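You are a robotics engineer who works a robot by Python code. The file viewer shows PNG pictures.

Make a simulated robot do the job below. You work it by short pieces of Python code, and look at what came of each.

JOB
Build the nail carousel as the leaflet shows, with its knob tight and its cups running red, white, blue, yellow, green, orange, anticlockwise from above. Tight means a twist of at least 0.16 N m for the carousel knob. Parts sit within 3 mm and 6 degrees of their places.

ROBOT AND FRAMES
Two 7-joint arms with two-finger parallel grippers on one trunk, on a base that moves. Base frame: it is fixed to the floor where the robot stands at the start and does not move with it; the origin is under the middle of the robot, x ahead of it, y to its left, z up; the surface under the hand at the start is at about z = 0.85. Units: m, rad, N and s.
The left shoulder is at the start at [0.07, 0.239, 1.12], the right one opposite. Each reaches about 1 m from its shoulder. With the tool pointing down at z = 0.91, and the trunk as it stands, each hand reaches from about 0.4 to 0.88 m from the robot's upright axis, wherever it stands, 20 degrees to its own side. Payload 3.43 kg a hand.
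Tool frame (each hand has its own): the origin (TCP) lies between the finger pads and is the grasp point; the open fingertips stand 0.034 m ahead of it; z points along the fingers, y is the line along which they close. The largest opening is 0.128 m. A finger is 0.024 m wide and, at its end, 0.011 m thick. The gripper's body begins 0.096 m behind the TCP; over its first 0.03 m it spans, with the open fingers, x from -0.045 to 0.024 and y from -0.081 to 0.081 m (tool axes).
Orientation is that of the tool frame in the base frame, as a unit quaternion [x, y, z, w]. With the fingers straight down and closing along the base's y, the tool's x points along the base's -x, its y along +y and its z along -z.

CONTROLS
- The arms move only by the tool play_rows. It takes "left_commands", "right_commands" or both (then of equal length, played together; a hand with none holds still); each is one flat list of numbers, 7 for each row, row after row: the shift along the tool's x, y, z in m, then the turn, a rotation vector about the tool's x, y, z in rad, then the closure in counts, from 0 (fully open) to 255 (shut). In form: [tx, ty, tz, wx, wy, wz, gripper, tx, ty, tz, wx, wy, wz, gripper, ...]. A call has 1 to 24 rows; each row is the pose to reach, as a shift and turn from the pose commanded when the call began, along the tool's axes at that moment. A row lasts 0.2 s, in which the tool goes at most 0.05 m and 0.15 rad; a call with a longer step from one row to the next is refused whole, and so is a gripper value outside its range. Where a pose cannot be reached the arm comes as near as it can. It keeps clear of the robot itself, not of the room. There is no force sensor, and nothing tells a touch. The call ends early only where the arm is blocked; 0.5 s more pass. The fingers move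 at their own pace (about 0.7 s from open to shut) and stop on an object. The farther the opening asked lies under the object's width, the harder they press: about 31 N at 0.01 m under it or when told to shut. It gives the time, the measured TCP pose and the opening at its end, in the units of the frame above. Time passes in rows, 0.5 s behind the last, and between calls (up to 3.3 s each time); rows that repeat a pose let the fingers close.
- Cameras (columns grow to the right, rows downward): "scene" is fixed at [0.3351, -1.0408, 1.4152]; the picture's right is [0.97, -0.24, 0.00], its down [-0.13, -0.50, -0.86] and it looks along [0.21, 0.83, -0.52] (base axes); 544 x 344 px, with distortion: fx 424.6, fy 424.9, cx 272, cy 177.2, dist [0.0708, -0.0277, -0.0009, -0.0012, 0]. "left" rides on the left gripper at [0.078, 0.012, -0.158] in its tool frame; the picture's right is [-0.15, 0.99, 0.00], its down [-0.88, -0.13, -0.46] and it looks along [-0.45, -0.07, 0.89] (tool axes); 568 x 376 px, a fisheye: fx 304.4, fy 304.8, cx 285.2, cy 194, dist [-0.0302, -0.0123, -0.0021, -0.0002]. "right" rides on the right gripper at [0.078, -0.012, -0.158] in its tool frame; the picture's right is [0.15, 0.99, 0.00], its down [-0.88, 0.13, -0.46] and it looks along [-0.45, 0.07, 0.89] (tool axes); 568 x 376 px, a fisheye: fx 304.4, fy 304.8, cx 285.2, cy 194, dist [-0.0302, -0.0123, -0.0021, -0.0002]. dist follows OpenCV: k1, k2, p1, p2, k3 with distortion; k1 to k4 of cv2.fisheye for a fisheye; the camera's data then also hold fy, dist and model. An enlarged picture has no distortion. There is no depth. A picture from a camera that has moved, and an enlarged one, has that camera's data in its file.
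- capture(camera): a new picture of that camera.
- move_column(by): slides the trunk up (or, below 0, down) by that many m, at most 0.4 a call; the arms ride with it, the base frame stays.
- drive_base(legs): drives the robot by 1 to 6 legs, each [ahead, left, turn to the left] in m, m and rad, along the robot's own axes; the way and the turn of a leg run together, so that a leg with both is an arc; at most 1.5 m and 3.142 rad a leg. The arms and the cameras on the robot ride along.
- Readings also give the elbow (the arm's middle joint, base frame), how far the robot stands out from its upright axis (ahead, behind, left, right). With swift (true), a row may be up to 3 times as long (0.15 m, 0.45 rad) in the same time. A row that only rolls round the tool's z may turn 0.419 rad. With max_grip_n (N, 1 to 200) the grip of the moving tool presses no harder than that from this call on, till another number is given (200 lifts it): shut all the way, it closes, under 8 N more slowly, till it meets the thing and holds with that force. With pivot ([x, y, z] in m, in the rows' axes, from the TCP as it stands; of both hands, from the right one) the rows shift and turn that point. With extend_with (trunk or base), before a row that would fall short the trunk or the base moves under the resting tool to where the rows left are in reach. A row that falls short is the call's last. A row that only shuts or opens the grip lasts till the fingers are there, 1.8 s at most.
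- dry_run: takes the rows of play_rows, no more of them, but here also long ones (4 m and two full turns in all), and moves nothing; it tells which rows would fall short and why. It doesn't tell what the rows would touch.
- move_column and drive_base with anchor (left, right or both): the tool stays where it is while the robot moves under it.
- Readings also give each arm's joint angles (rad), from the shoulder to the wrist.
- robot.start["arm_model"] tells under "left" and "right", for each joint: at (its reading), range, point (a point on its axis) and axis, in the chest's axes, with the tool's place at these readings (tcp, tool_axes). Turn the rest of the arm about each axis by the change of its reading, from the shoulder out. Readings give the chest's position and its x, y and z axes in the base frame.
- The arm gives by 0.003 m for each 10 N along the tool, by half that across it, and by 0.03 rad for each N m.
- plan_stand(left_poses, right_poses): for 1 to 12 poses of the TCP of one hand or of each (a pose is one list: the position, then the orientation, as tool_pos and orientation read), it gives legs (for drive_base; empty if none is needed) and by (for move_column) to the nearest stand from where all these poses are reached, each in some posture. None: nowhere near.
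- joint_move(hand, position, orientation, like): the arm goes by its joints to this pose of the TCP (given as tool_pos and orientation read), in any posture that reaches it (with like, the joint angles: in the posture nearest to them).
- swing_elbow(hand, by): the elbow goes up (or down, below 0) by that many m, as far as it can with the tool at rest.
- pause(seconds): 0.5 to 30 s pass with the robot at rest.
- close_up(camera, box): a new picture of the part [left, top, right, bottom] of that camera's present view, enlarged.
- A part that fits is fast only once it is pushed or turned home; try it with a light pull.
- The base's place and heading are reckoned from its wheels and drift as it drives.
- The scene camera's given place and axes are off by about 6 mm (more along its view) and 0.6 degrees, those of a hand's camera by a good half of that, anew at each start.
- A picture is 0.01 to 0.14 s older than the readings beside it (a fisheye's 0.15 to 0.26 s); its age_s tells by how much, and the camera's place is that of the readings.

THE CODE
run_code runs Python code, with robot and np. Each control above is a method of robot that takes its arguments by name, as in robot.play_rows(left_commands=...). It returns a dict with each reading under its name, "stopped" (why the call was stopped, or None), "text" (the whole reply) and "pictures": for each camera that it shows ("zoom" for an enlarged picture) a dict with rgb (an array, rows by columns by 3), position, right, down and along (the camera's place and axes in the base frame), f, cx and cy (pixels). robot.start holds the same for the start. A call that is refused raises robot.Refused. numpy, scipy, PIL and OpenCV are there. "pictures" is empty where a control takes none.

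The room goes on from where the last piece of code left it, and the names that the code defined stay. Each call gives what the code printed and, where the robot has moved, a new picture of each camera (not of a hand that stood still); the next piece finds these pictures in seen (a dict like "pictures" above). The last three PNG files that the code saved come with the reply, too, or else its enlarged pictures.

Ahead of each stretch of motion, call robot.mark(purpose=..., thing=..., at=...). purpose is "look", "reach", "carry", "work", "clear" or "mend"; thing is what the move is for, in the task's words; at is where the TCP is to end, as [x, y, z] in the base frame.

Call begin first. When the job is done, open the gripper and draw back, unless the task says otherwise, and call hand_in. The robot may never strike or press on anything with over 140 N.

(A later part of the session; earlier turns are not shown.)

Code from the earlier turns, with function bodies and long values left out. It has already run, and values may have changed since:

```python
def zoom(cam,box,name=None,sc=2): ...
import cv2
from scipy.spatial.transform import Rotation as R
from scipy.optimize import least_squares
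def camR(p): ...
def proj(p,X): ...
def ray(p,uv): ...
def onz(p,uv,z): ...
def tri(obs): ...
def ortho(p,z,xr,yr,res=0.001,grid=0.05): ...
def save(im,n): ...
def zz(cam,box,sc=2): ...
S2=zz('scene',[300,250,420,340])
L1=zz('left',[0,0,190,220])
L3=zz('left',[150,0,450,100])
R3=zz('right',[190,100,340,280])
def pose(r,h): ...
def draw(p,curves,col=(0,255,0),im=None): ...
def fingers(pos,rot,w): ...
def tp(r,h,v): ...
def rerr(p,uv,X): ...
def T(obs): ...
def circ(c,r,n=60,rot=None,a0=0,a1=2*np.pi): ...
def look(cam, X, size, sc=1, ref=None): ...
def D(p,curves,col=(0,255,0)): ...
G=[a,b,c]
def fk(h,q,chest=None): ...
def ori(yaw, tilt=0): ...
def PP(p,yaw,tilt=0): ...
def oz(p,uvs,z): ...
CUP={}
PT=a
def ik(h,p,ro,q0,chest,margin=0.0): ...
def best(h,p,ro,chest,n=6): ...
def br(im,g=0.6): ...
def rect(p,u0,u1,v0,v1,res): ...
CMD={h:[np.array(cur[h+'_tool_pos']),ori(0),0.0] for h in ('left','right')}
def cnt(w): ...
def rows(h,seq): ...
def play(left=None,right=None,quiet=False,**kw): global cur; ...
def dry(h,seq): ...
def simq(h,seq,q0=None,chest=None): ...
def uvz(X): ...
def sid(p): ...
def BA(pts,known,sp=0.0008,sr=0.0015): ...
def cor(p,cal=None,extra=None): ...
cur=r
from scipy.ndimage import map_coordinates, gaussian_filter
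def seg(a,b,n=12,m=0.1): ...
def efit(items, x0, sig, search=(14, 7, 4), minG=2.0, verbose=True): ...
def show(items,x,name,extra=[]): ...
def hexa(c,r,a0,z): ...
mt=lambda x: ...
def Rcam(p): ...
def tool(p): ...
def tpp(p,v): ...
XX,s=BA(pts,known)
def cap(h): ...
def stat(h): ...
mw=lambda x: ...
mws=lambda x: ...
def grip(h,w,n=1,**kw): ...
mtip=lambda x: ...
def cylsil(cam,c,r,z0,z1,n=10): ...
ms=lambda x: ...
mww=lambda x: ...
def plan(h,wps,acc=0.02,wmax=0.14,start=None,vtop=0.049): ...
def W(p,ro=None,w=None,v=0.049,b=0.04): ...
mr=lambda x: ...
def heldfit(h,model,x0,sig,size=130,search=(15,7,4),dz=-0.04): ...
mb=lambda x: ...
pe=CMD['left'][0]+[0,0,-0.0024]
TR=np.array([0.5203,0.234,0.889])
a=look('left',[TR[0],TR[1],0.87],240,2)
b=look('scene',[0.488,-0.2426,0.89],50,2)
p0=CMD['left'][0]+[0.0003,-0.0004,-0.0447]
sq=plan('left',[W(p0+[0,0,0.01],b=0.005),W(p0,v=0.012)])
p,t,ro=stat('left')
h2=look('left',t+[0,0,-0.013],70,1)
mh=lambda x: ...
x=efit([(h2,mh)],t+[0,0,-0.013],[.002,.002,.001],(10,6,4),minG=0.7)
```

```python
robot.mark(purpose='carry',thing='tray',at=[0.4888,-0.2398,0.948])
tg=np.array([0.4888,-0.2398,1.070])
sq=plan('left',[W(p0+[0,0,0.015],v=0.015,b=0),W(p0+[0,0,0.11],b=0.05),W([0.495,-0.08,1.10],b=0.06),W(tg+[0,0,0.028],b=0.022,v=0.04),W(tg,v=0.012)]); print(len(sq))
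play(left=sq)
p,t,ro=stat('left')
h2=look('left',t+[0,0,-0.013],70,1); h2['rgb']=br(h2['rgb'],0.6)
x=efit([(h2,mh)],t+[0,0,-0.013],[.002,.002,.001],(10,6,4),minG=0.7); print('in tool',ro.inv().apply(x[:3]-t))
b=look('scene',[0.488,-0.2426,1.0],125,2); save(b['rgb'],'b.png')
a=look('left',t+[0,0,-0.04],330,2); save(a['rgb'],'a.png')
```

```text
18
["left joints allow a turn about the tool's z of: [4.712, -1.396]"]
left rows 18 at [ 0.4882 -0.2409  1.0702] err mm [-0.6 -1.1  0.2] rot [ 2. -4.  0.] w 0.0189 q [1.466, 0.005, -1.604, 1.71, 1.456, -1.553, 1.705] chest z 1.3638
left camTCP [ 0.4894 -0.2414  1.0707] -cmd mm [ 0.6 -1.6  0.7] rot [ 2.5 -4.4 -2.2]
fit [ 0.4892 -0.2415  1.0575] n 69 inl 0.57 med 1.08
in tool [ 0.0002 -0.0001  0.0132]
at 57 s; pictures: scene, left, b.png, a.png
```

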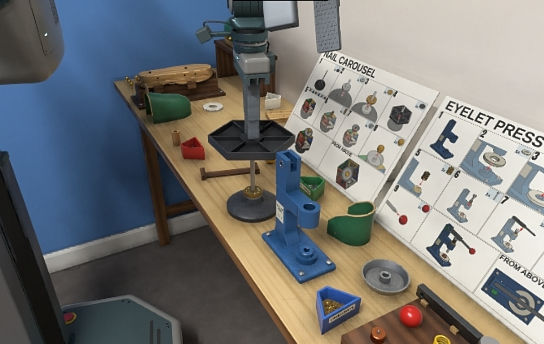

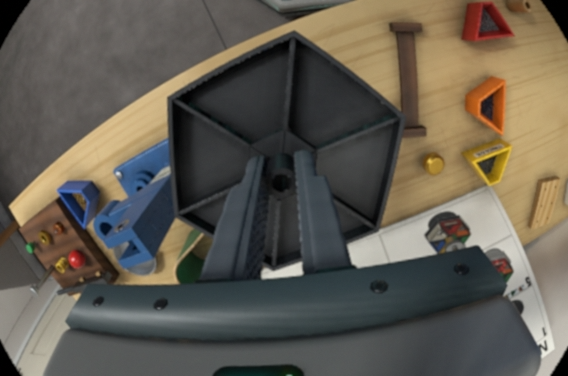

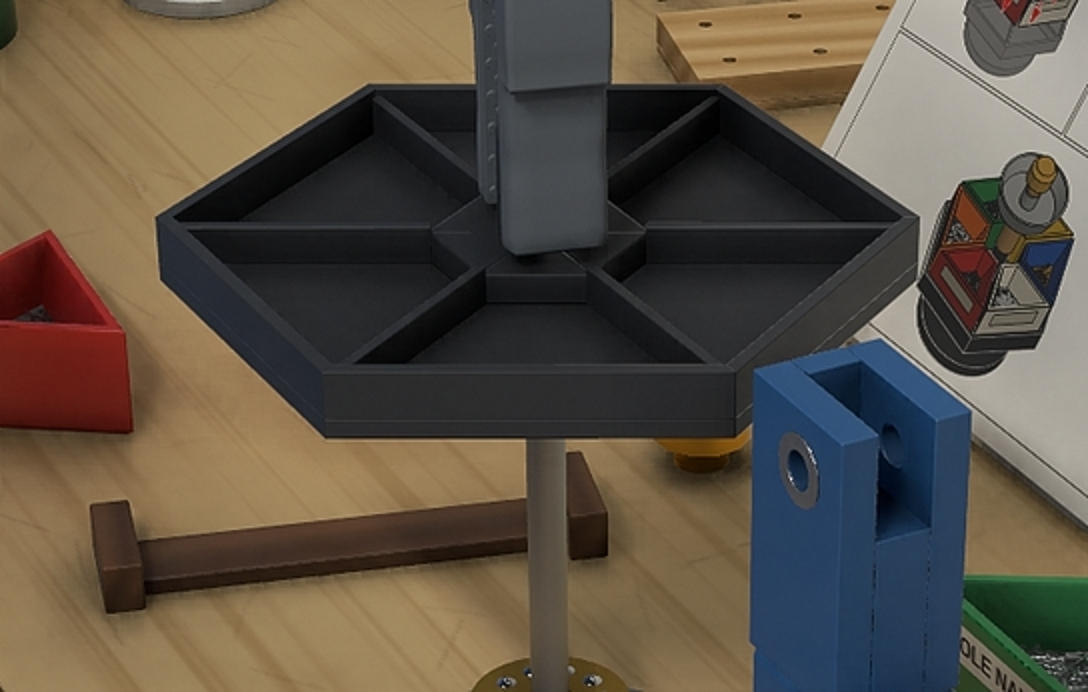

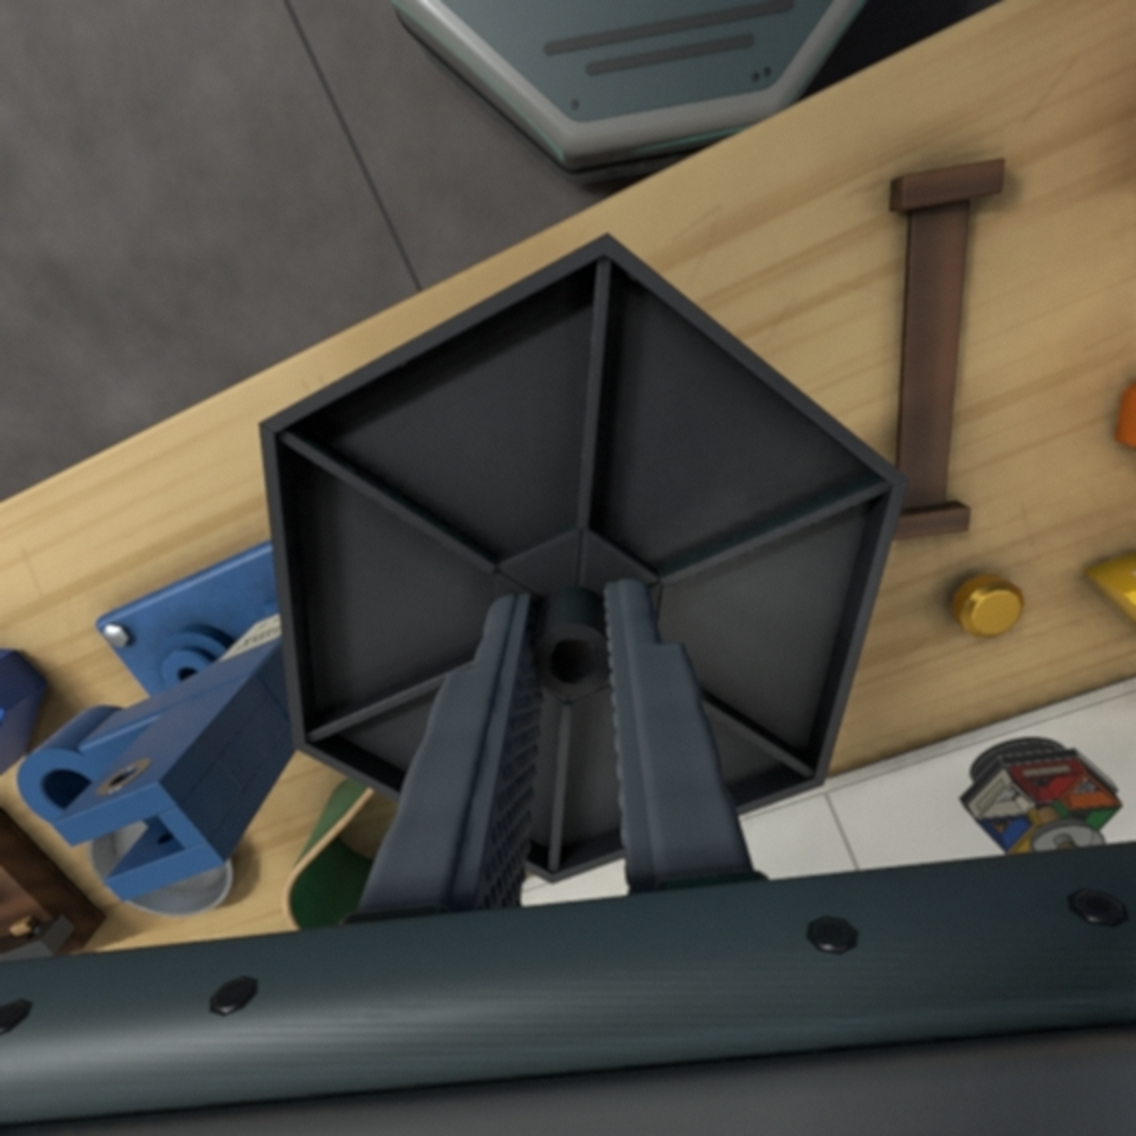

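```python
def trayc(x,r=0.0925,dz=0,ks=range(6)):
    a_=np.radians(x[3])+np.array(list(ks))*np.pi/3; v=np.c_[r*np.cos(a_),r*np.sin(a_),np.full(len(a_),dz)]
    return np.array(x[:3])+R.from_rotvec([x[4],x[5],0]).apply(v)
def ptfit(p,uvs,model,x0,sig):
    c=cor(p); x0=np.array(x0,float); sig=np.array(sig,float)
    s=least_squares(lambda y:np.r_[(proj(c,model(x0+y*sig))-np.array(uvs)).ravel(),y],np.zeros(len(x0)))
    print('res',s.fun[:-len(x0)].round(1)); return x0+s.x*sig
xs=ptfit(b,[(723,85),(370,85),(156,215),(325,373),(736,373),(921,217)],lambda x:trayc(x,x[6]),[0.488,-0.2426,1.034,44.6,0,0,0.0925],[.01,.0005,.01,3,.03,.03,.001]); print('scene',xs)
xh=ptfit(a,[(823,783),(908,480),(607,234),(260,424),(299,749),(553,883)],trayc,[*t[:2],1.034,44.6,0,0],[.01,.01,.01,3,.03,.03]); print('hand',xh,xh[:3]-t)
print('press corner',oz(a,[(160,790),(222,862),(52,825)],1.0525))
print('press ref',T([(PT,(398,17)),(R3,(825,550))])[0],T([(PT,(520,122)),(R3,(604,572))])[0],oz(R3,(837,710),1.0525))
print('knob',oz(a,(994,611),0.8739),XX['knob'],'bolt2',oz(a,(116,635),0.8657),XX['bolt2'])
```

```text
res [ 0.8 -0.3 -0.8 -1.2  0.9  1.7 -1.1 -0.8  1.  -0.4 -0.9  1. ]
scene [ 0.4876 -0.2426  1.0348 47.0223  0.0037  0.0017  0.0922]
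res [ 0.6  0.5  0.1 -1.   0.4  0.7  0.4  1.2 -2.5 -1.2  0.9 -0.7]
hand [ 0.4896 -0.2413  1.0338 47.0457  0.0024  0.0037] [ 0.0003  0.0001 -0.0369]
press corner [[ 0.514  -0.3616  1.0525]
 [ 0.5411 -0.3538  1.0525]
 [ 0.521  -0.3969  1.0525]]
press ref [ 0.51   -0.3631  1.0524] [ 0.5197 -0.399   1.0521] [ 0.5402 -0.3554  1.0525]
knob [ 0.5784 -0.0441  0.8739] [ 0.5769 -0.0453  0.8739] bolt2 [ 0.5296 -0.4891  0.8657] [ 0.5278 -0.491   0.8663]
at 57 s; pictures: none, as the robot has not moved
```

```python
H0=CMD['left'][0]+[0.0003,0.0002,0]
play(left=plan('left',[W(H0+[0,0,-0.004],v=0.005,b=0.001),W(H0+[0,0,-0.028],v=0.006)]))
p,t,ro=stat('left')
h2=look('left',t+[0,0,-0.013],70,1); h2['rgb']=br(h2['rgb'],0.6)
x=efit([(h2,mh)],t+[0,0,-0.013],[.002,.002,.001],(10,6,4),minG=0.7); print('in tool',ro.inv().apply(x[:3]-t)); save(h2['rgb'],'a.png')
b=look('scene',[0.488,-0.2426,0.97],125,1); save(D(b,[trayc(xs+[0.0003,0,-0.028,0,0,0,0],ks=range(7))]),'b.png')
```

```text
["left joints allow a turn about the tool's z of: [4.712, -1.396]"]
left rows 6 at [ 0.489  -0.2408  1.0413] err mm [-0.1 -1.2 -0.7] rot [ 0. -4.  0.] w 0.0189 q [1.424, 0.007, -1.634, 1.696, 1.41, -1.525, 1.696] chest z 1.3638
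left camTCP [ 0.4893 -0.2409  1.0415] -cmd mm [ 0.2 -1.3 -0.5] rot [ 1.5 -3.1 -1.4]
fit [ 0.4892 -0.241   1.0281] n 69 inl 0.65 med 0.84
in tool [ 0.0001 -0.0001  0.0134]
at 59 s; pictures: scene, left, a.png, b.png
```

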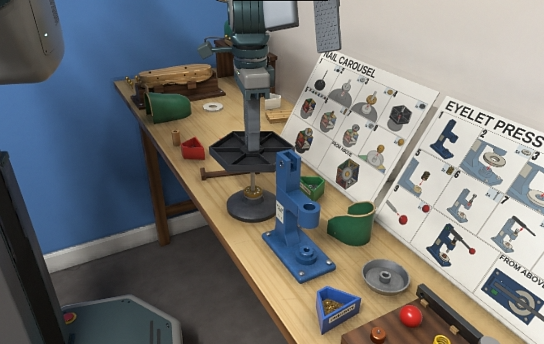

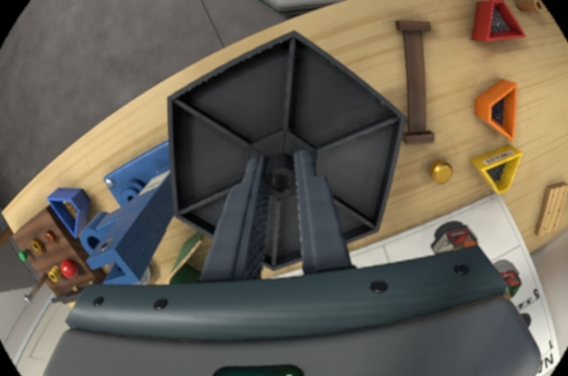

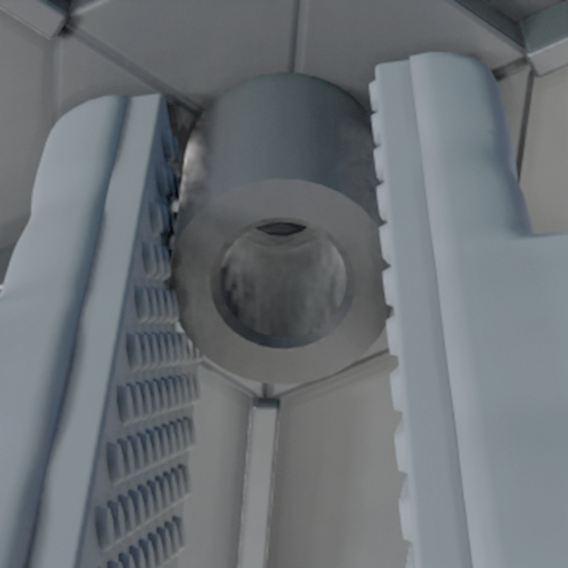

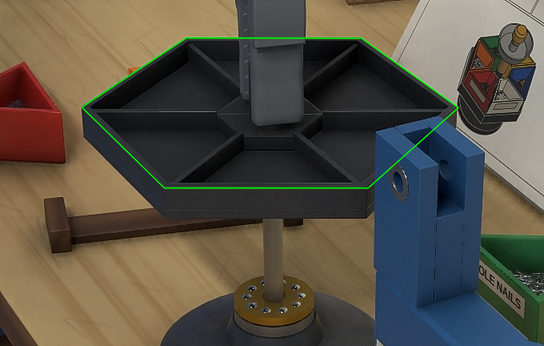

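```python
pe=H0+[0,0,-0.1235]
play(left=plan('left',[W(pe+[0,0,0.01],v=0.02,b=0),W(pe,v=0.006)]))
p,t,ro=stat('left')
h2=look('left',t+[0,0,-0.013],70,1); h2['rgb']=br(h2['rgb'],0.6)
x=efit([(h2,lambda x:mh(x)[:1])],t+[0,0,-0.013],[.002,.002,.001],(10,6,4),minG=0.7); print('in tool',ro.inv().apply(x[:3]-t)); save(h2['rgb'],'a.png')
b=look('scene',[0.488,-0.2426,0.905],115,2); save(D(b,[trayc(xs+[0.0003,0,-0.1235,0,0,0,0],ks=range(7))]),'b.png')
```

```text
["left joints allow a turn about the tool's z of: [4.712, -1.745]"]
left rows 7 at [ 0.4902 -0.2392  0.948 ] err mm [1.1 0.4 1.5] rot [ 0.  0. -2.] w 0.0189 q [1.297, -0.003, -1.73, 1.609, 1.281, -1.426, 1.653] chest z 1.3651
left camTCP [ 0.4907 -0.2412  0.9481] -cmd mm [ 1.6 -1.6  1.6] rot [-0.2 -2.7 -2.2]
fit [ 0.4903 -0.2413  0.9358] n 38 inl 0.76 med 0.59
in tool [ 0.0004 -0.0001  0.0124]
at 61 s; pictures: scene, left, a.png, b.png
```

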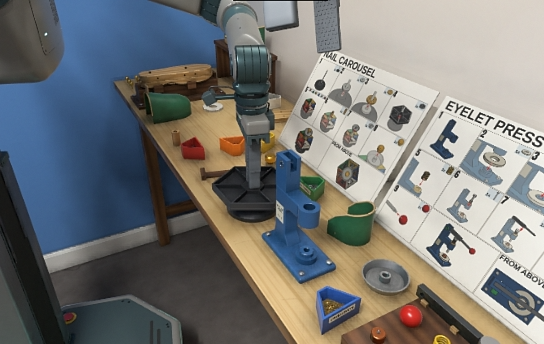

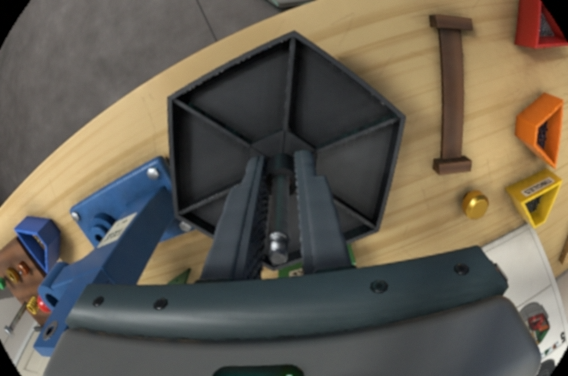

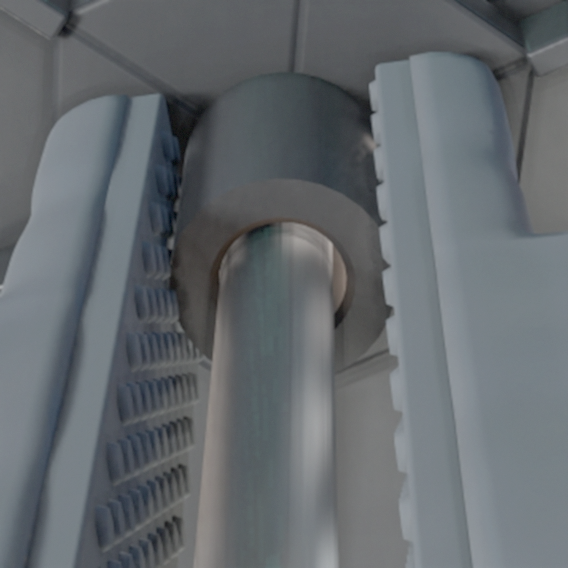

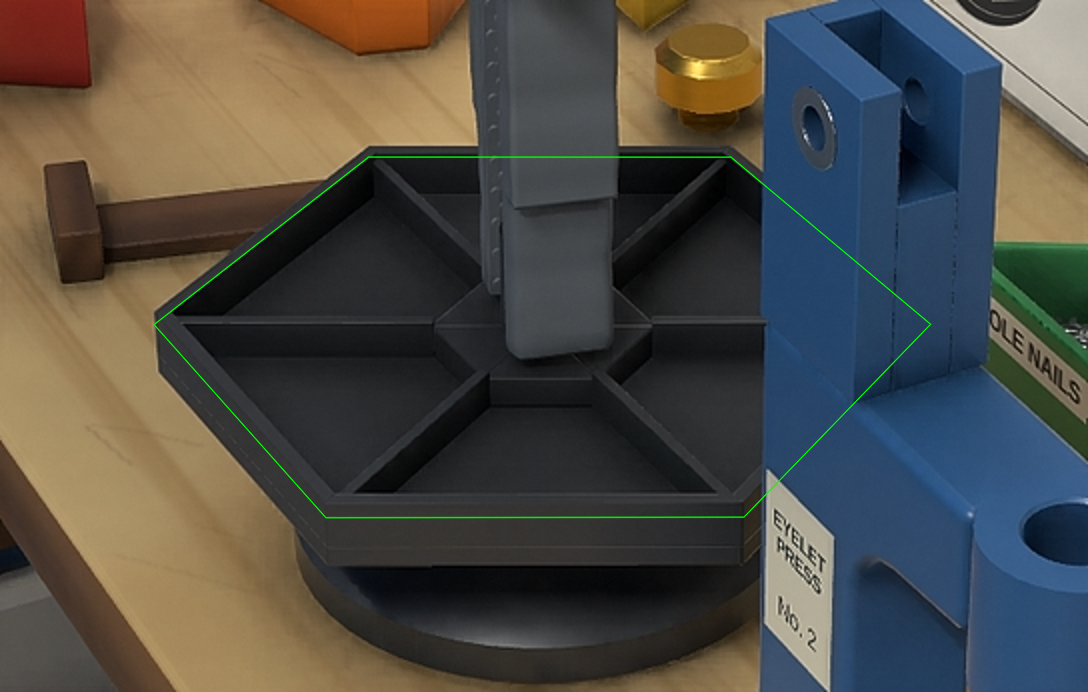

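```python
OFF=np.array([0.0002,0.0026,-0.002])
def dirv(a): return np.array([np.cos(np.radians(a)),np.sin(np.radians(a)),0])
CW,CD,CH,CT=0.0405,0.051,0.036,0.004
def cuppts(x,loc):
    # x: wide-wall top mid (3), out direction deg, tilt about own tangential, tilt about own radial
    Rm=R.from_euler('z',x[3],degrees=True)*R.from_rotvec([x[5] if len(x)>5 else 0,x[4] if len(x)>4 else 0,0])
    return np.array(x[:3])+Rm.apply(np.array(loc))
def cupouter(z=0): return np.array([[0,-CW,z],[0,CW,z],[-CD,CW-CD*0.57735,z],[-CD,-CW+CD*0.57735,z]])
def cupinner(z=0):
    w0=CW-CT*1.732; w1=w0-(CD-2*CT)*0.57735
    return np.array([[-CT,-w0,z],[-CT,w0,z],[-CD+CT,w1,z],[-CD+CT,-w1,z]])
def mcup(x):
    out=[]
    for loc in (cupouter(),cupinner()):
        v=cuppts(x,loc); out+=[seg(v[i],v[(i+1)%4],n,0.08) for i,n in zip(range(4),(20,16,6,16))]
    return out
def hullmask(p,solids,grow=4):
    m=np.zeros(p['rgb'].shape[:2],np.uint8); c=cor(p)
    for s_ in solids:
        uv=np.clip(proj(c,np.array(s_)),-5000,5000); cv2.fillConvexPoly(m,cv2.convexHull(uv.astype(np.int32)),1)
    return cv2.dilate(m,np.ones((2*grow+1,2*grow+1),np.uint8))>0
def fingersolids(t,ro,w):
    out=[]
    for s_ in (-1,1):
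        out.append(t+ro.apply([[x_,s_*(w/2+y_),z_] for x_ in(-.012,.012) for y_ in(-0.0005,.011) for z_ in(.034,-.09)]))
        out.append(t+ro.apply([[x_,s_*(w/2+y_),z_] for x_ in(-.0125,.0125) for y_ in(0,.019) for z_ in(.006,-.09)]))
    out.append(t+ro.apply([[x_,y_,z_] for x_ in(-.024,.026) for y_ in(-.08,.08) for z_ in(-.094,-.11)]))
    return out
def efit(items,x0,sig,search=(14,7,4),minG=2.0,verbose=True):
    x=np.array(x0,float); x0=x.copy(); sig=np.array(sig,float)
    cams=[cor(p) for p,_ in items]; ims=[gaussian_filter(p['rgb'].astype(float),(1.2,1.2,0)) for p,_ in items]
    for S in search:
        obs=[]
        for c,im,(p,m) in zip(cams,ims,items):
            cs=m(x); uv=[proj(c,k) for k in cs]; tn=[np.gradient(u,axis=0) for u in uv]
            uv=np.vstack(uv); tn=np.vstack(tn); n=np.c_[-tn[:,1],tn[:,0]]; n/=np.linalg.norm(n,axis=1,keepdims=True)+1e-9
            s=np.arange(-S-1,S+1.01,0.5); q=uv[:,None]+s[None,:,None]*n[:,None]
            val=np.stack([map_coordinates(im[...,k],[q[...,1],q[...,0]],order=1,mode='nearest') for k in range(3)],-1)
            g=np.linalg.norm(val[:,4:]-val[:,:-4],axis=-1)/2; ss=s[2:-2]
            gw=g*np.exp(-0.5*(ss/S)**2); j=gw.argmax(1); I=np.arange(len(j))
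            ok=(g[I,j]>minG)&(j>0)&(j<len(ss)-1)&(uv[:,0]>3)&(uv[:,1]>3)&(uv[:,0]<im.shape[1]-3)&(uv[:,1]<im.shape[0]-3)
            if 'mask' in p:
                ui=np.clip(uv.astype(int),0,[im.shape[1]-1,im.shape[0]-1]); ok&=~p['mask'][ui[:,1],ui[:,0]]
            jj=np.clip(j,1,len(ss)-2); den=g[I,jj-1]-2*g[I,jj]+g[I,jj+1]
            off=ss[jj]+np.clip(np.where(den<-1e-6,0.5*(g[I,jj-1]-g[I,jj+1])/np.minimum(den,-1e-6),0),-1,1)*0.5
            obs.append((uv+off[:,None]*n,n,ok))
        def f(y):
            xx=x0+y*sig; o=[]
            for c,(p,m),(t,n,ok) in zip(cams,items,obs):
                uv=proj(c,np.vstack(m(xx))); o.append((((uv-t)*n).sum(1))[ok])
            return np.concatenate(o+[y*0.5])
        s_=least_squares(f,(x-x0)/sig,loss='cauchy',f_scale=max(1.0,S/5)); x=x0+s_.x*sig
    res=s_.fun[:-len(x)]
    if verbose: print('fit',x,'n',len(res),'inl',round((np.abs(res)<1.5).mean(),2),'med',np.median(np.abs(res)).round(2))
    return x
# cup poses in the scene frame, from the stored pictures
corn={'red':oz(L1,[(959,376),(1116,291),(1017,152),(970,178)],0.887),'orange':oz(L3,[(518,116),(547,440),(386,352),(374,272)],0.887),
'yellow':oz(L3,[(409,575),(613,481),(582,660),(529,684)],0.887),'blue':oz(S2,[(260,537),(554,370),(292,280),(213,320)],0.887),
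'green':np.array([oz(G[2],(734-568,305),0.887),oz(G[2],(981-568,183),0.887),oz(G[1],(385,427),0.887),oz(G[1],(295,432),0.887)])}
for k,c in corn.items():
    mw_=(c[0]+c[1])/2; mn=(c[2]+c[3])/2; e=c[1]-c[0]; n=np.array([e[1],-e[0],0]); n/=np.linalg.norm(n); n*=np.sign(n@(mw_-mn))
    CUP[k]=(mw_,np.degrees(np.arctan2(n[1],n[0])))
CUP['white']=(np.array([0.6615,0.366,0.887]),160.1); print(CUP)
robot.mark(purpose='clear',thing='tray',at=[pe[0],pe[1],1.07])
play(left=[(pe+[0,0,0.001],ori(0),cnt(0.034))]*3,quiet=True); print(cur['left_grip_width'])
mw_,ph=CUP['red']; hv=mw_+OFF-0.002*dirv(ph)+[0,0,0.034+0.015]
sq=plan('left',[W([pe[0],pe[1],1.09],ori(0),b=0.03),W(hv+[0,0,0.08],ori(ph-90),0.022,b=0.05),W(hv)]); dry('left',sq)
```

```text
{'green': (array([ 0.6164, -0.2276,  0.887 ]), np.float64(-165.89384623719528)), 'white': (array([0.6615, 0.366 , 0.887 ]), 160.1), 'red': (array([0.395 , 0.0503, 0.887 ]), np.float64(10.829063272493693)), 'orange': (array([0.4958, 0.0646, 0.887 ]), np.float64(89.74376414940126)), 'yellow': (array([0.5615, 0.0474, 0.887 ]), np.float64(-166.83792080076006)), 'blue': (array([ 0.5601, -0.6043,  0.887 ]), np.float64(-70.24291702160342))}
0.0336
left 17 every row is in reach
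at 62 s; pictures: scene, left
```

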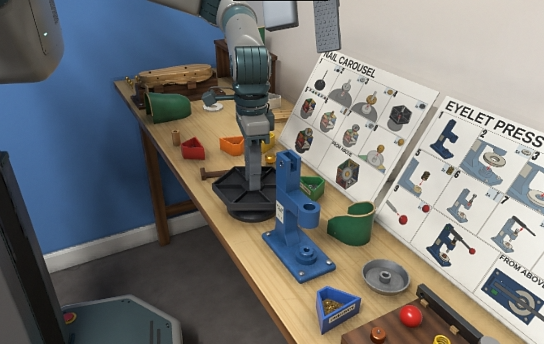

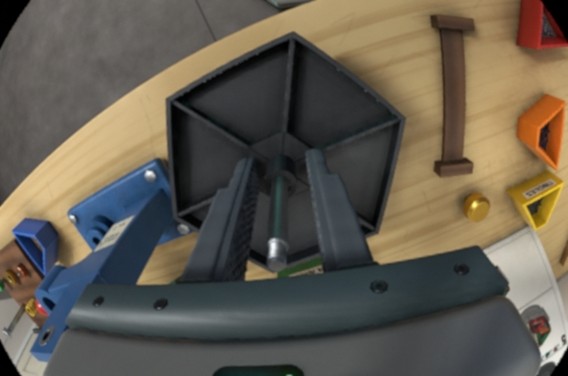

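```python
robot.mark(purpose='reach',thing='red cup',at=list(hv+[0,0,-0.032]))
play(left=sq)
def cupmeasure(h,x0,size=190,name='a.png',search=(25,12,6,4),sig=(.004,.004,.003,3)):
    p,t,ro=stat(h)
    a=look(h,cuppts(x0,[-0.02,0,0]),size,2); a['mask']=hullmask(a,fingersolids(t,ro,cur[h+'_grip_width']))
    x=efit([(a,mcup)],x0,sig,search,minG=1.0); save(D(a,mcup(x)),name)
    return a,x,t,ro
a,x,t,ro=cupmeasure('left',[*(mw_+OFF),ph])
print(x[:3]-t)
b=look('scene',[0.488,-0.2426,0.905],115,2); save(b['rgb'],'b.png')
```

```text
["left joints allow a turn about the tool's z of: [3.665, -3.142]"]
left rows 17 at [0.3933 0.0523 0.9343] err mm [ 0.  -0.2  0.3] rot [ 3. -5.  1.] w 0.0218 q [1.302, 0.689, -1.911, 2.307, 1.054, -1.353, 0.332] chest z 1.3635
left camTCP [0.3924 0.0511 0.9328] -cmd mm [-0.9 -1.4 -1.2] rot [ 3.4 -7.6  0.8]
fit [ 0.3957  0.0518  0.8878 11.1844] n 89 inl 0.74 med 0.42
[ 0.0033  0.0007 -0.0449]
at 66 s; pictures: scene, left, a.png, b.png
```

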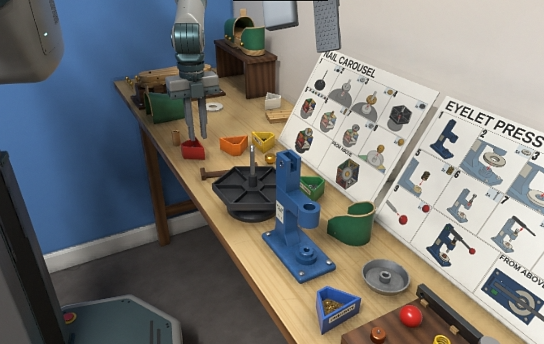

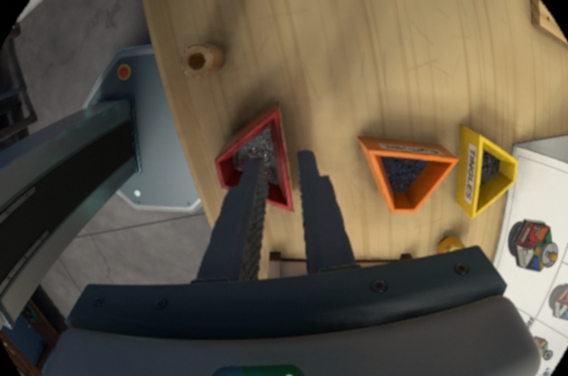

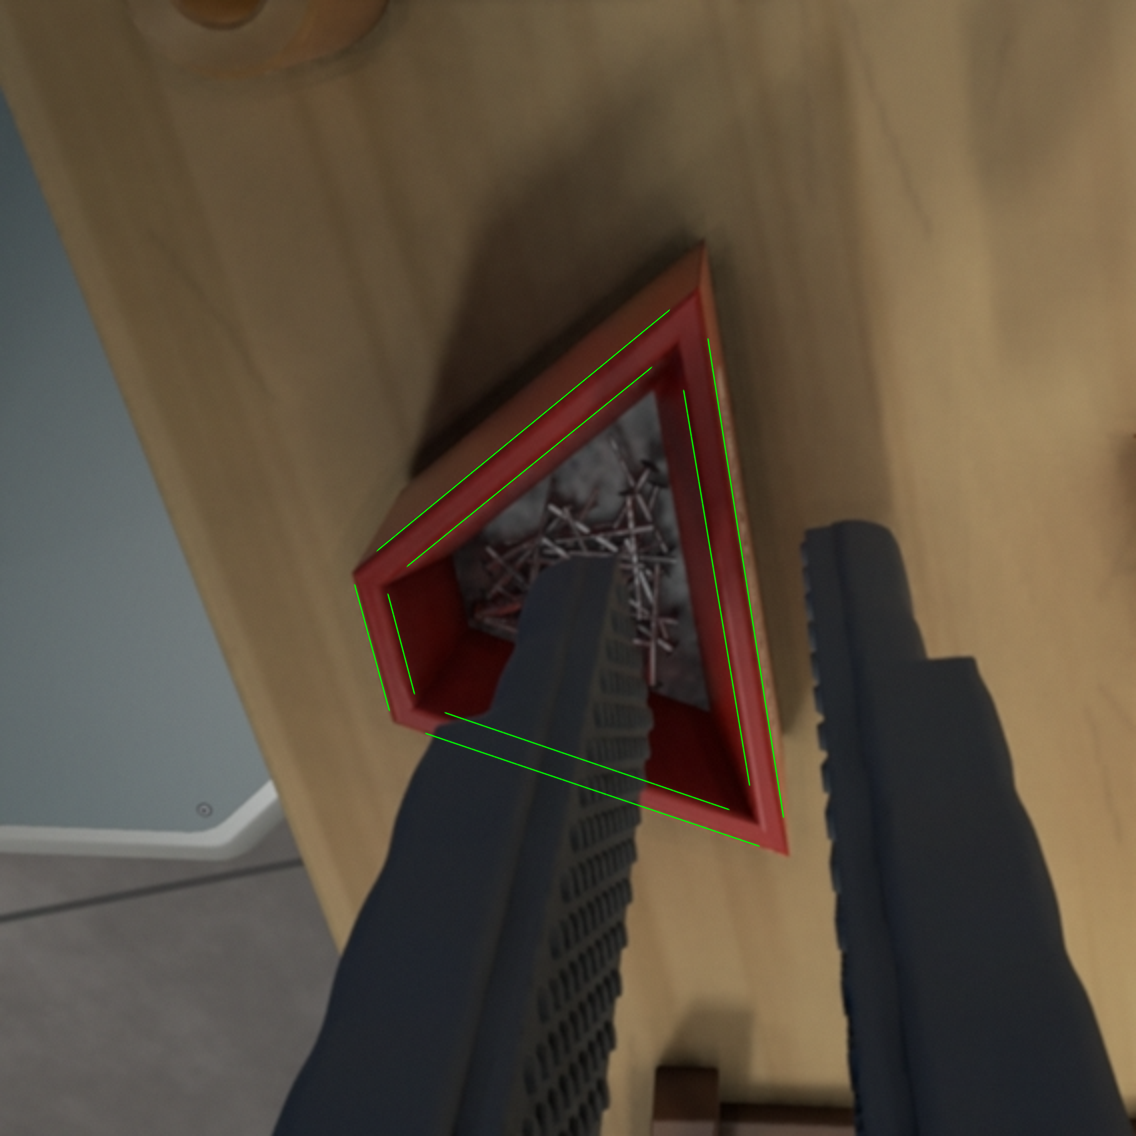

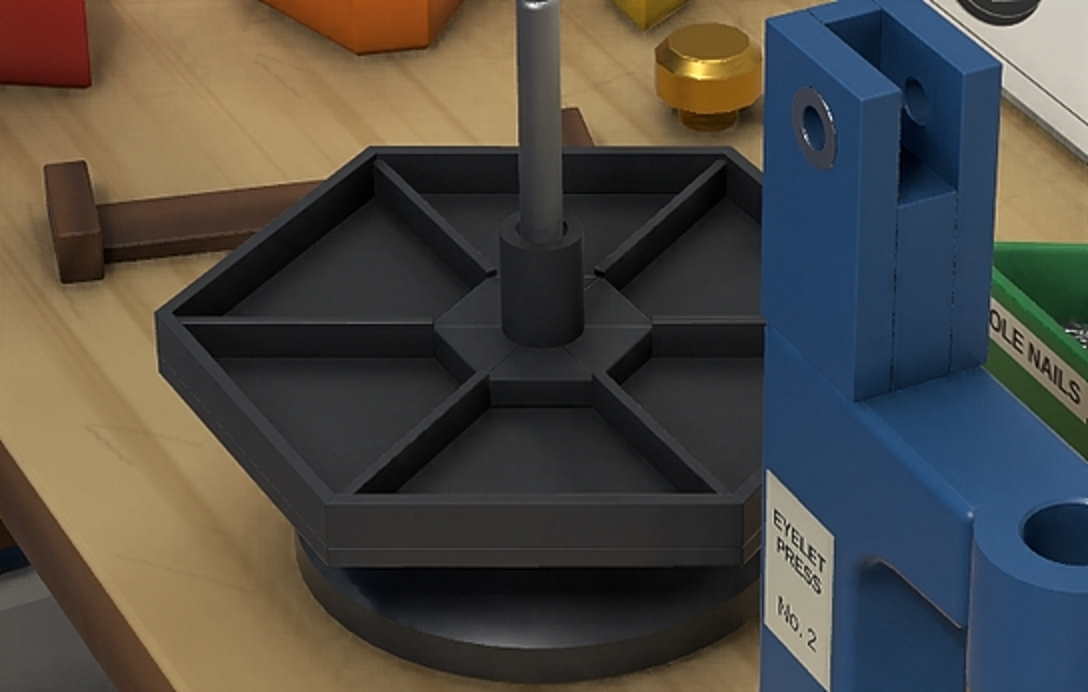

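```python
for dz in (-0.047,-0.049):
    o=oz(a,[(700,289),(789,855),(392,720),(353,575)],t[2]+dz); i_=oz(a,[(680,346),(757,822),(413,706),(386,584)],t[2]+dz)
    m_=(o[0]+o[1])/2; n=dirv(11.2)
    print(dz,m_-t,'wide',np.linalg.norm(o[0]-o[1]),'narrow',np.linalg.norm(o[2]-o[3]),'depth',n@(m_-(o[2]+o[3])/2),'wall',n@(m_-(i_[0]+i_[1])/2),'inner wide',np.linalg.norm(i_[0]-i_[1]))
print(np.linalg.norm(XX['redC']-XX['redD']),np.linalg.norm(XX['orA']-XX['orD']),np.linalg.norm(XX['yelA']-XX['yelB']))
Sb=b
xs=ptfit(b,[(727,146),(369,146),(156,311),(325,503),(743,503)],lambda x:trayc(x,ks=range(5)),[0.4881,-0.2426,0.914,47,0,0],[.001,.0005,.01,3,.02,.02]); print(xs)
```

```text
-0.047 [ 0.0034 -0.0003 -0.047 ] wide 0.08115812844213344 narrow 0.02156594109415475 depth 0.05142061303451308 wall 0.0036785646673202703 inner wide 0.06855873870441608
-0.049 [ 0.0035 -0.0011 -0.049 ] wide 0.08195898919056183 narrow 0.02177875176459232 depth 0.05192802678874757 wall 0.003714864396123312 inner wide 0.06923526986456073
0.08051930442151016 0.08143251480851489 0.08083418956500626
res [ 3.3  0.3 -1.4 -0.3 -3.   0.4  0.3  0.   0.9 -0.1]
[ 0.488  -0.2419  0.9143 47.0679  0.0007  0.0042]
at 66 s; pictures: none, as the robot has not moved
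```

```python
CW,CD,CT=0.0407,0.0514,0.0037
def pinch(h,x,t,yaw,depth=0.017):
    g=np.array(x[:3])-CT/2*dirv(x[3])+[0,0,0.034-depth]
    p0=CMD[h][0]+(g-t); r_=ori(yaw)
    sq=plan(h,[W(p0+[0,0,0.018],r_,b=0.004),W(p0,v=0.012)])
    play(**{h:sq+[(p0,r_,255)]},max_grip_n=30)
    return p0
x=np.array([*(t+[0.0034,-0.0003,-0.047]),11.2])
p0=pinch('left',x,t,11.2-90)
p,t,ro=stat('left')
a,x,t,ro=cupmeasure('left',[*(t+CT/2*dirv(11.2)+[0,0,-0.017]),11.2],search=(8,5,3),sig=(.002,.002,.001,2))
print('in tool',ro.inv().apply(x[:3]-t))
```

```text
["left joints allow a turn about the tool's z of: [3.665, -3.142]"]
left rows 4 at [0.3955 0.0504 0.9031] err mm [ 0.7 -1.4 -0.9] rot [ 4. -1.  1.] w 0.0084 q [1.251, 0.675, -1.927, 2.246, 1.011, -1.323, 0.316] chest z 1.3636
left camTCP [0.3944 0.0501 0.9039] -cmd mm [-0.4 -1.7 -0.1] rot [ 5.6 -0.8  2.2]
left camTCP [0.3944 0.0501 0.9039] -cmd mm [-0.4 -1.7 -0.1] rot [ 5.6 -0.8  2.2]
fit [ 0.3954  0.0492  0.8849 11.1287] n 57 inl 0.74 med 0.5
in tool [-0.0012  0.0007  0.019 ]
at 68 s; pictures: scene, left, a.png
```

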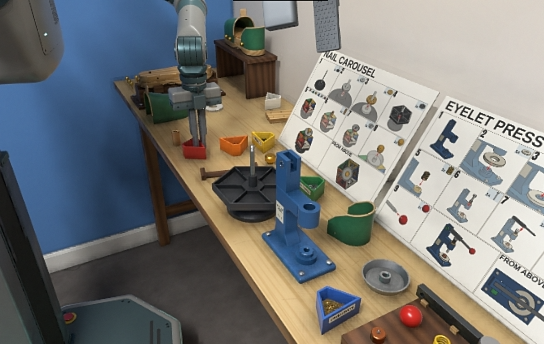

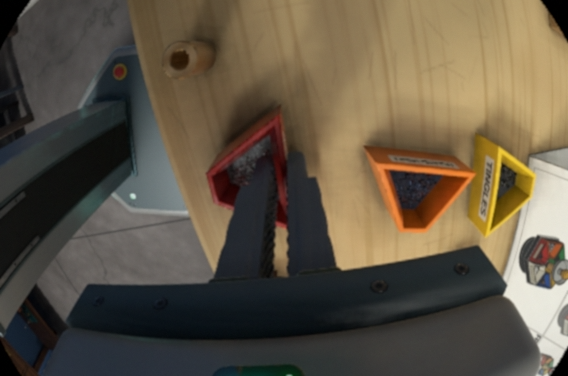

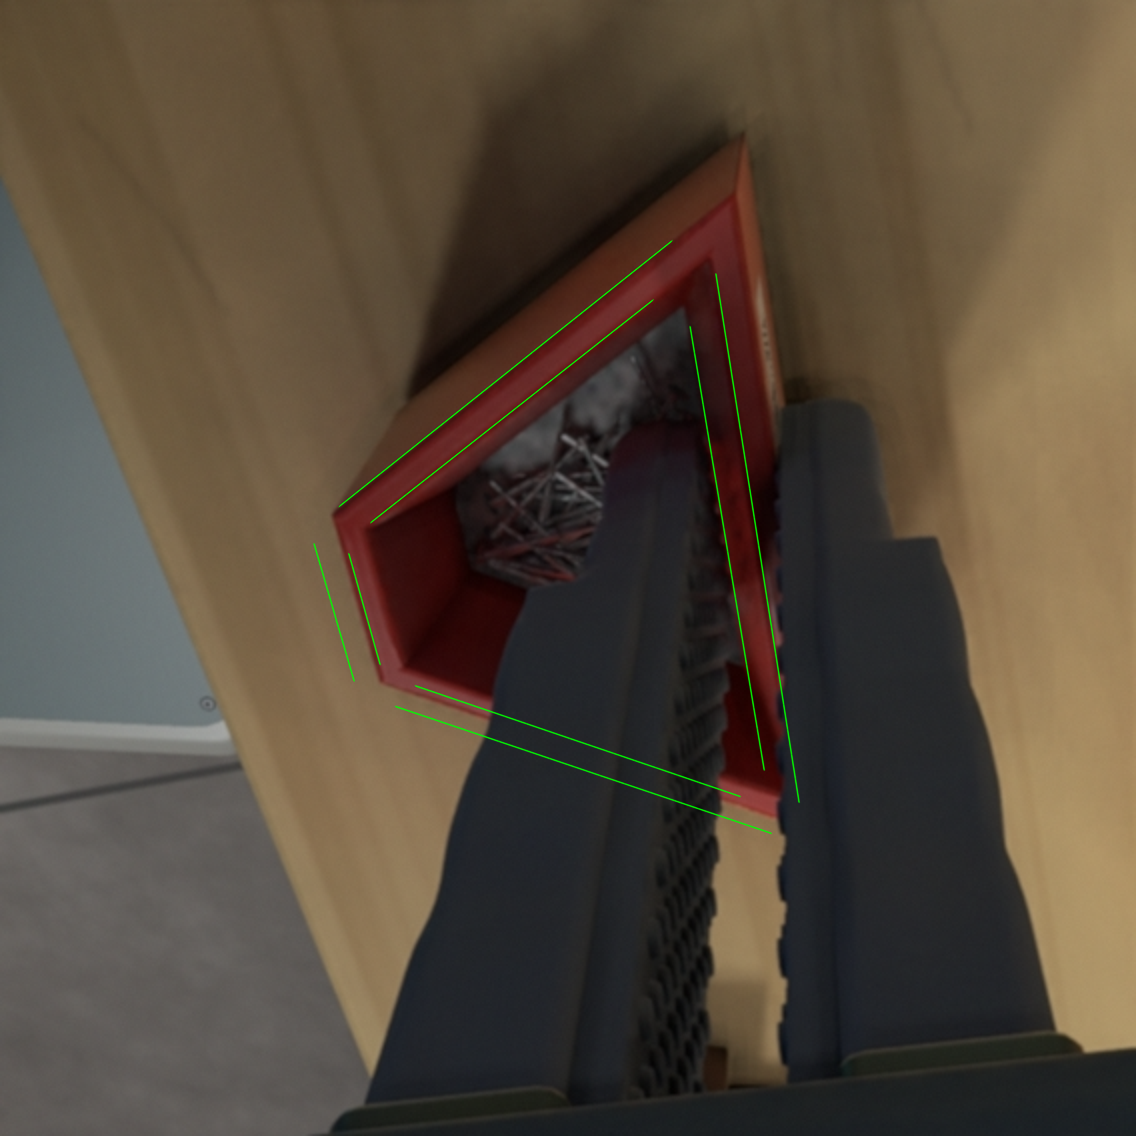

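```python
r=robot.capture(camera='left'); print(r['text'])
a,x,t,ro=cupmeasure('left',[*(t+0.0045*dirv(11.2)+[0,0,-0.017]),11.2],search=(8,5,3),sig=(.002,.002,.001,2))
print('in tool',ro.inv().apply(x[:3]-t))
b=look('scene',[0.38,0.05,0.88],40,2); save(b['rgb'],'b.png')
```

```text
taken
left camTCP [0.3944 0.0501 0.9039] -cmd mm [-0.4 -1.7 -0.1] rot [ 5.6 -0.8  2.2]
fit [ 0.3984  0.051   0.8862 10.3994] n 67 inl 0.57 med 1.28
in tool [0.0001 0.0041 0.0177]
at 68 s; pictures: a.png, b.png
```

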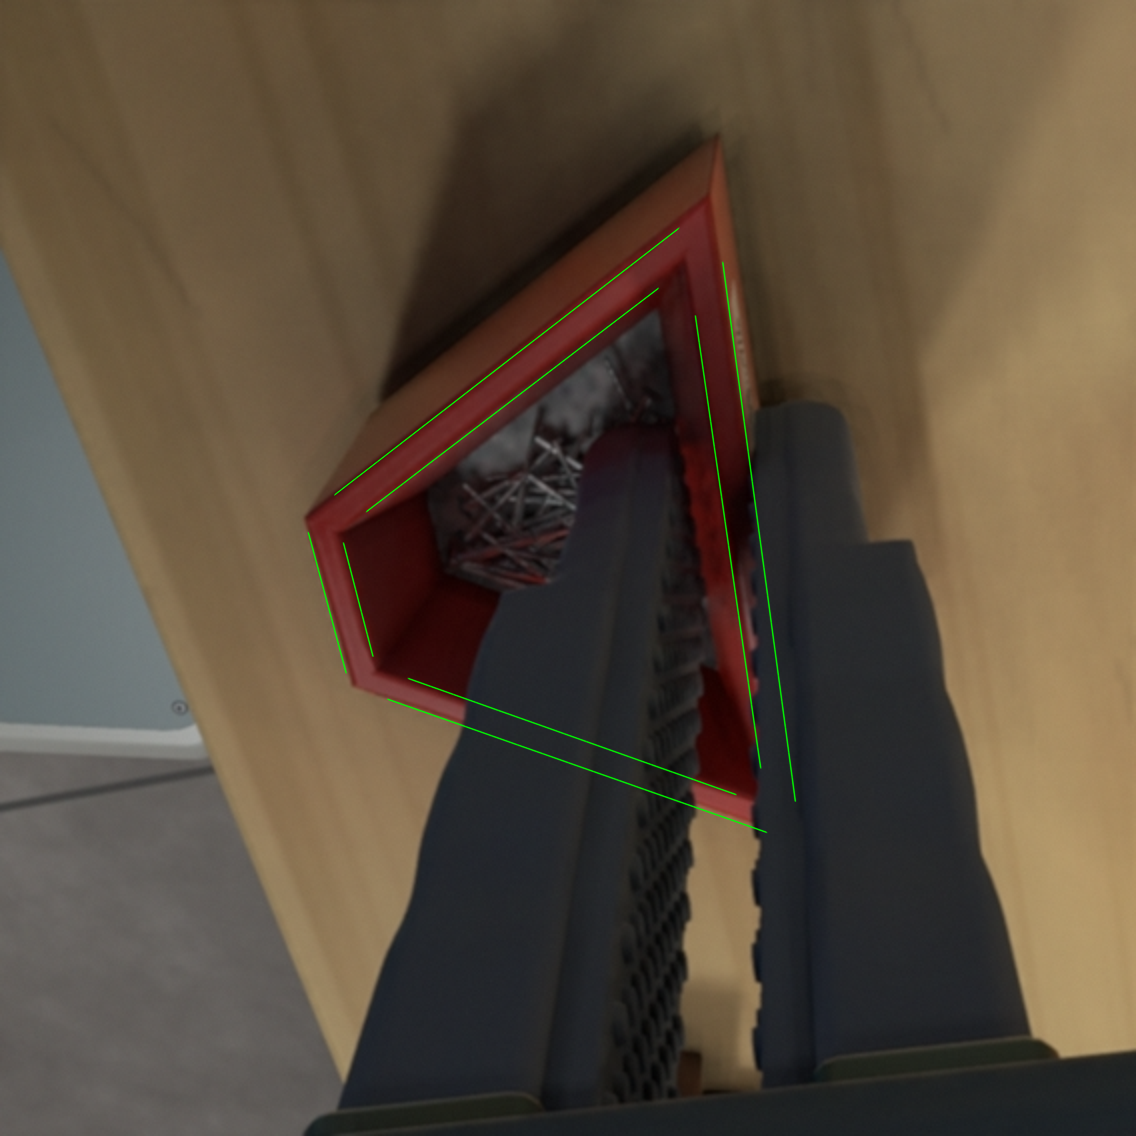

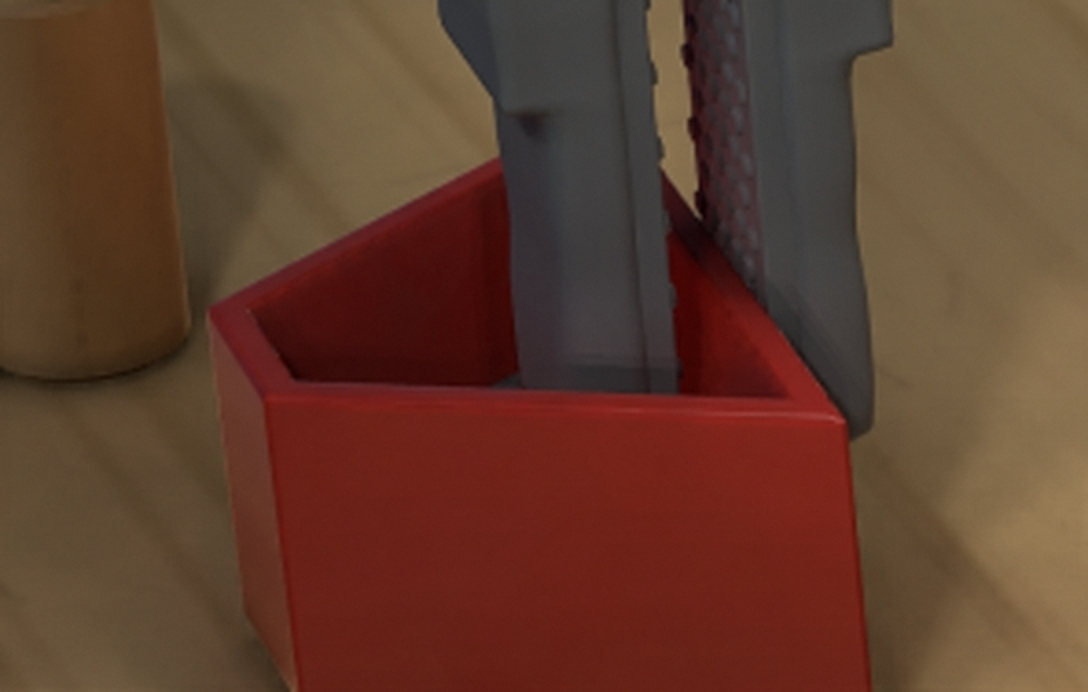

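```python
robot.mark(purpose='carry',thing='red cup',at=[0.505,-0.17,0.953])
play(left=plan('left',[W(p0+[0,0,0.025],v=0.012)]))
p,t,ro=stat('left')
a,x,t,ro=cupmeasure('left',[*(t+0.0045*dirv(11.2)+[0,0,-0.017]),11.2,0,0],search=(8,5,3),sig=(.002,.002,.001,2,0.05,0.02))
print('in tool',ro.inv().apply(x[:3]-t))
b2=look('scene',[0.38,0.05,0.90],40,2); save(D(b2,[cuppts([*(x[:3]-[0.0005,0.001,0]),x[3],0,0],np.vstack([cupouter(z),cupouter(z)[:1]])) for z in (0,-CH)]),'b.png')
```

```text
["left joints allow a turn about the tool's z of: [3.665, -3.142]"]
left rows 3 at [0.3949 0.0505 0.9284] err mm [ 0.1 -1.3 -0.6] rot [ 6. -2.  1.] w 0.0083 q [1.288, 0.684, -1.904, 2.288, 1.054, -1.354, 0.328] chest z 1.3635
left camTCP [0.3948 0.0504 0.9289] -cmd mm [-0.  -1.4 -0.1] rot [ 5.9 -2.3  2.8]
left camTCP [0.3948 0.0504 0.9289] -cmd mm [-0.  -1.4 -0.1] rot [ 5.9 -2.3  2.8]
fit [ 0.3986  0.05    0.9077 10.5801  0.0399 -0.055 ] n 65 inl 0.78 med 0.76
in tool [-0.0013  0.0036  0.0213]
at 69 s; pictures: scene, left, a.png, b.png
```

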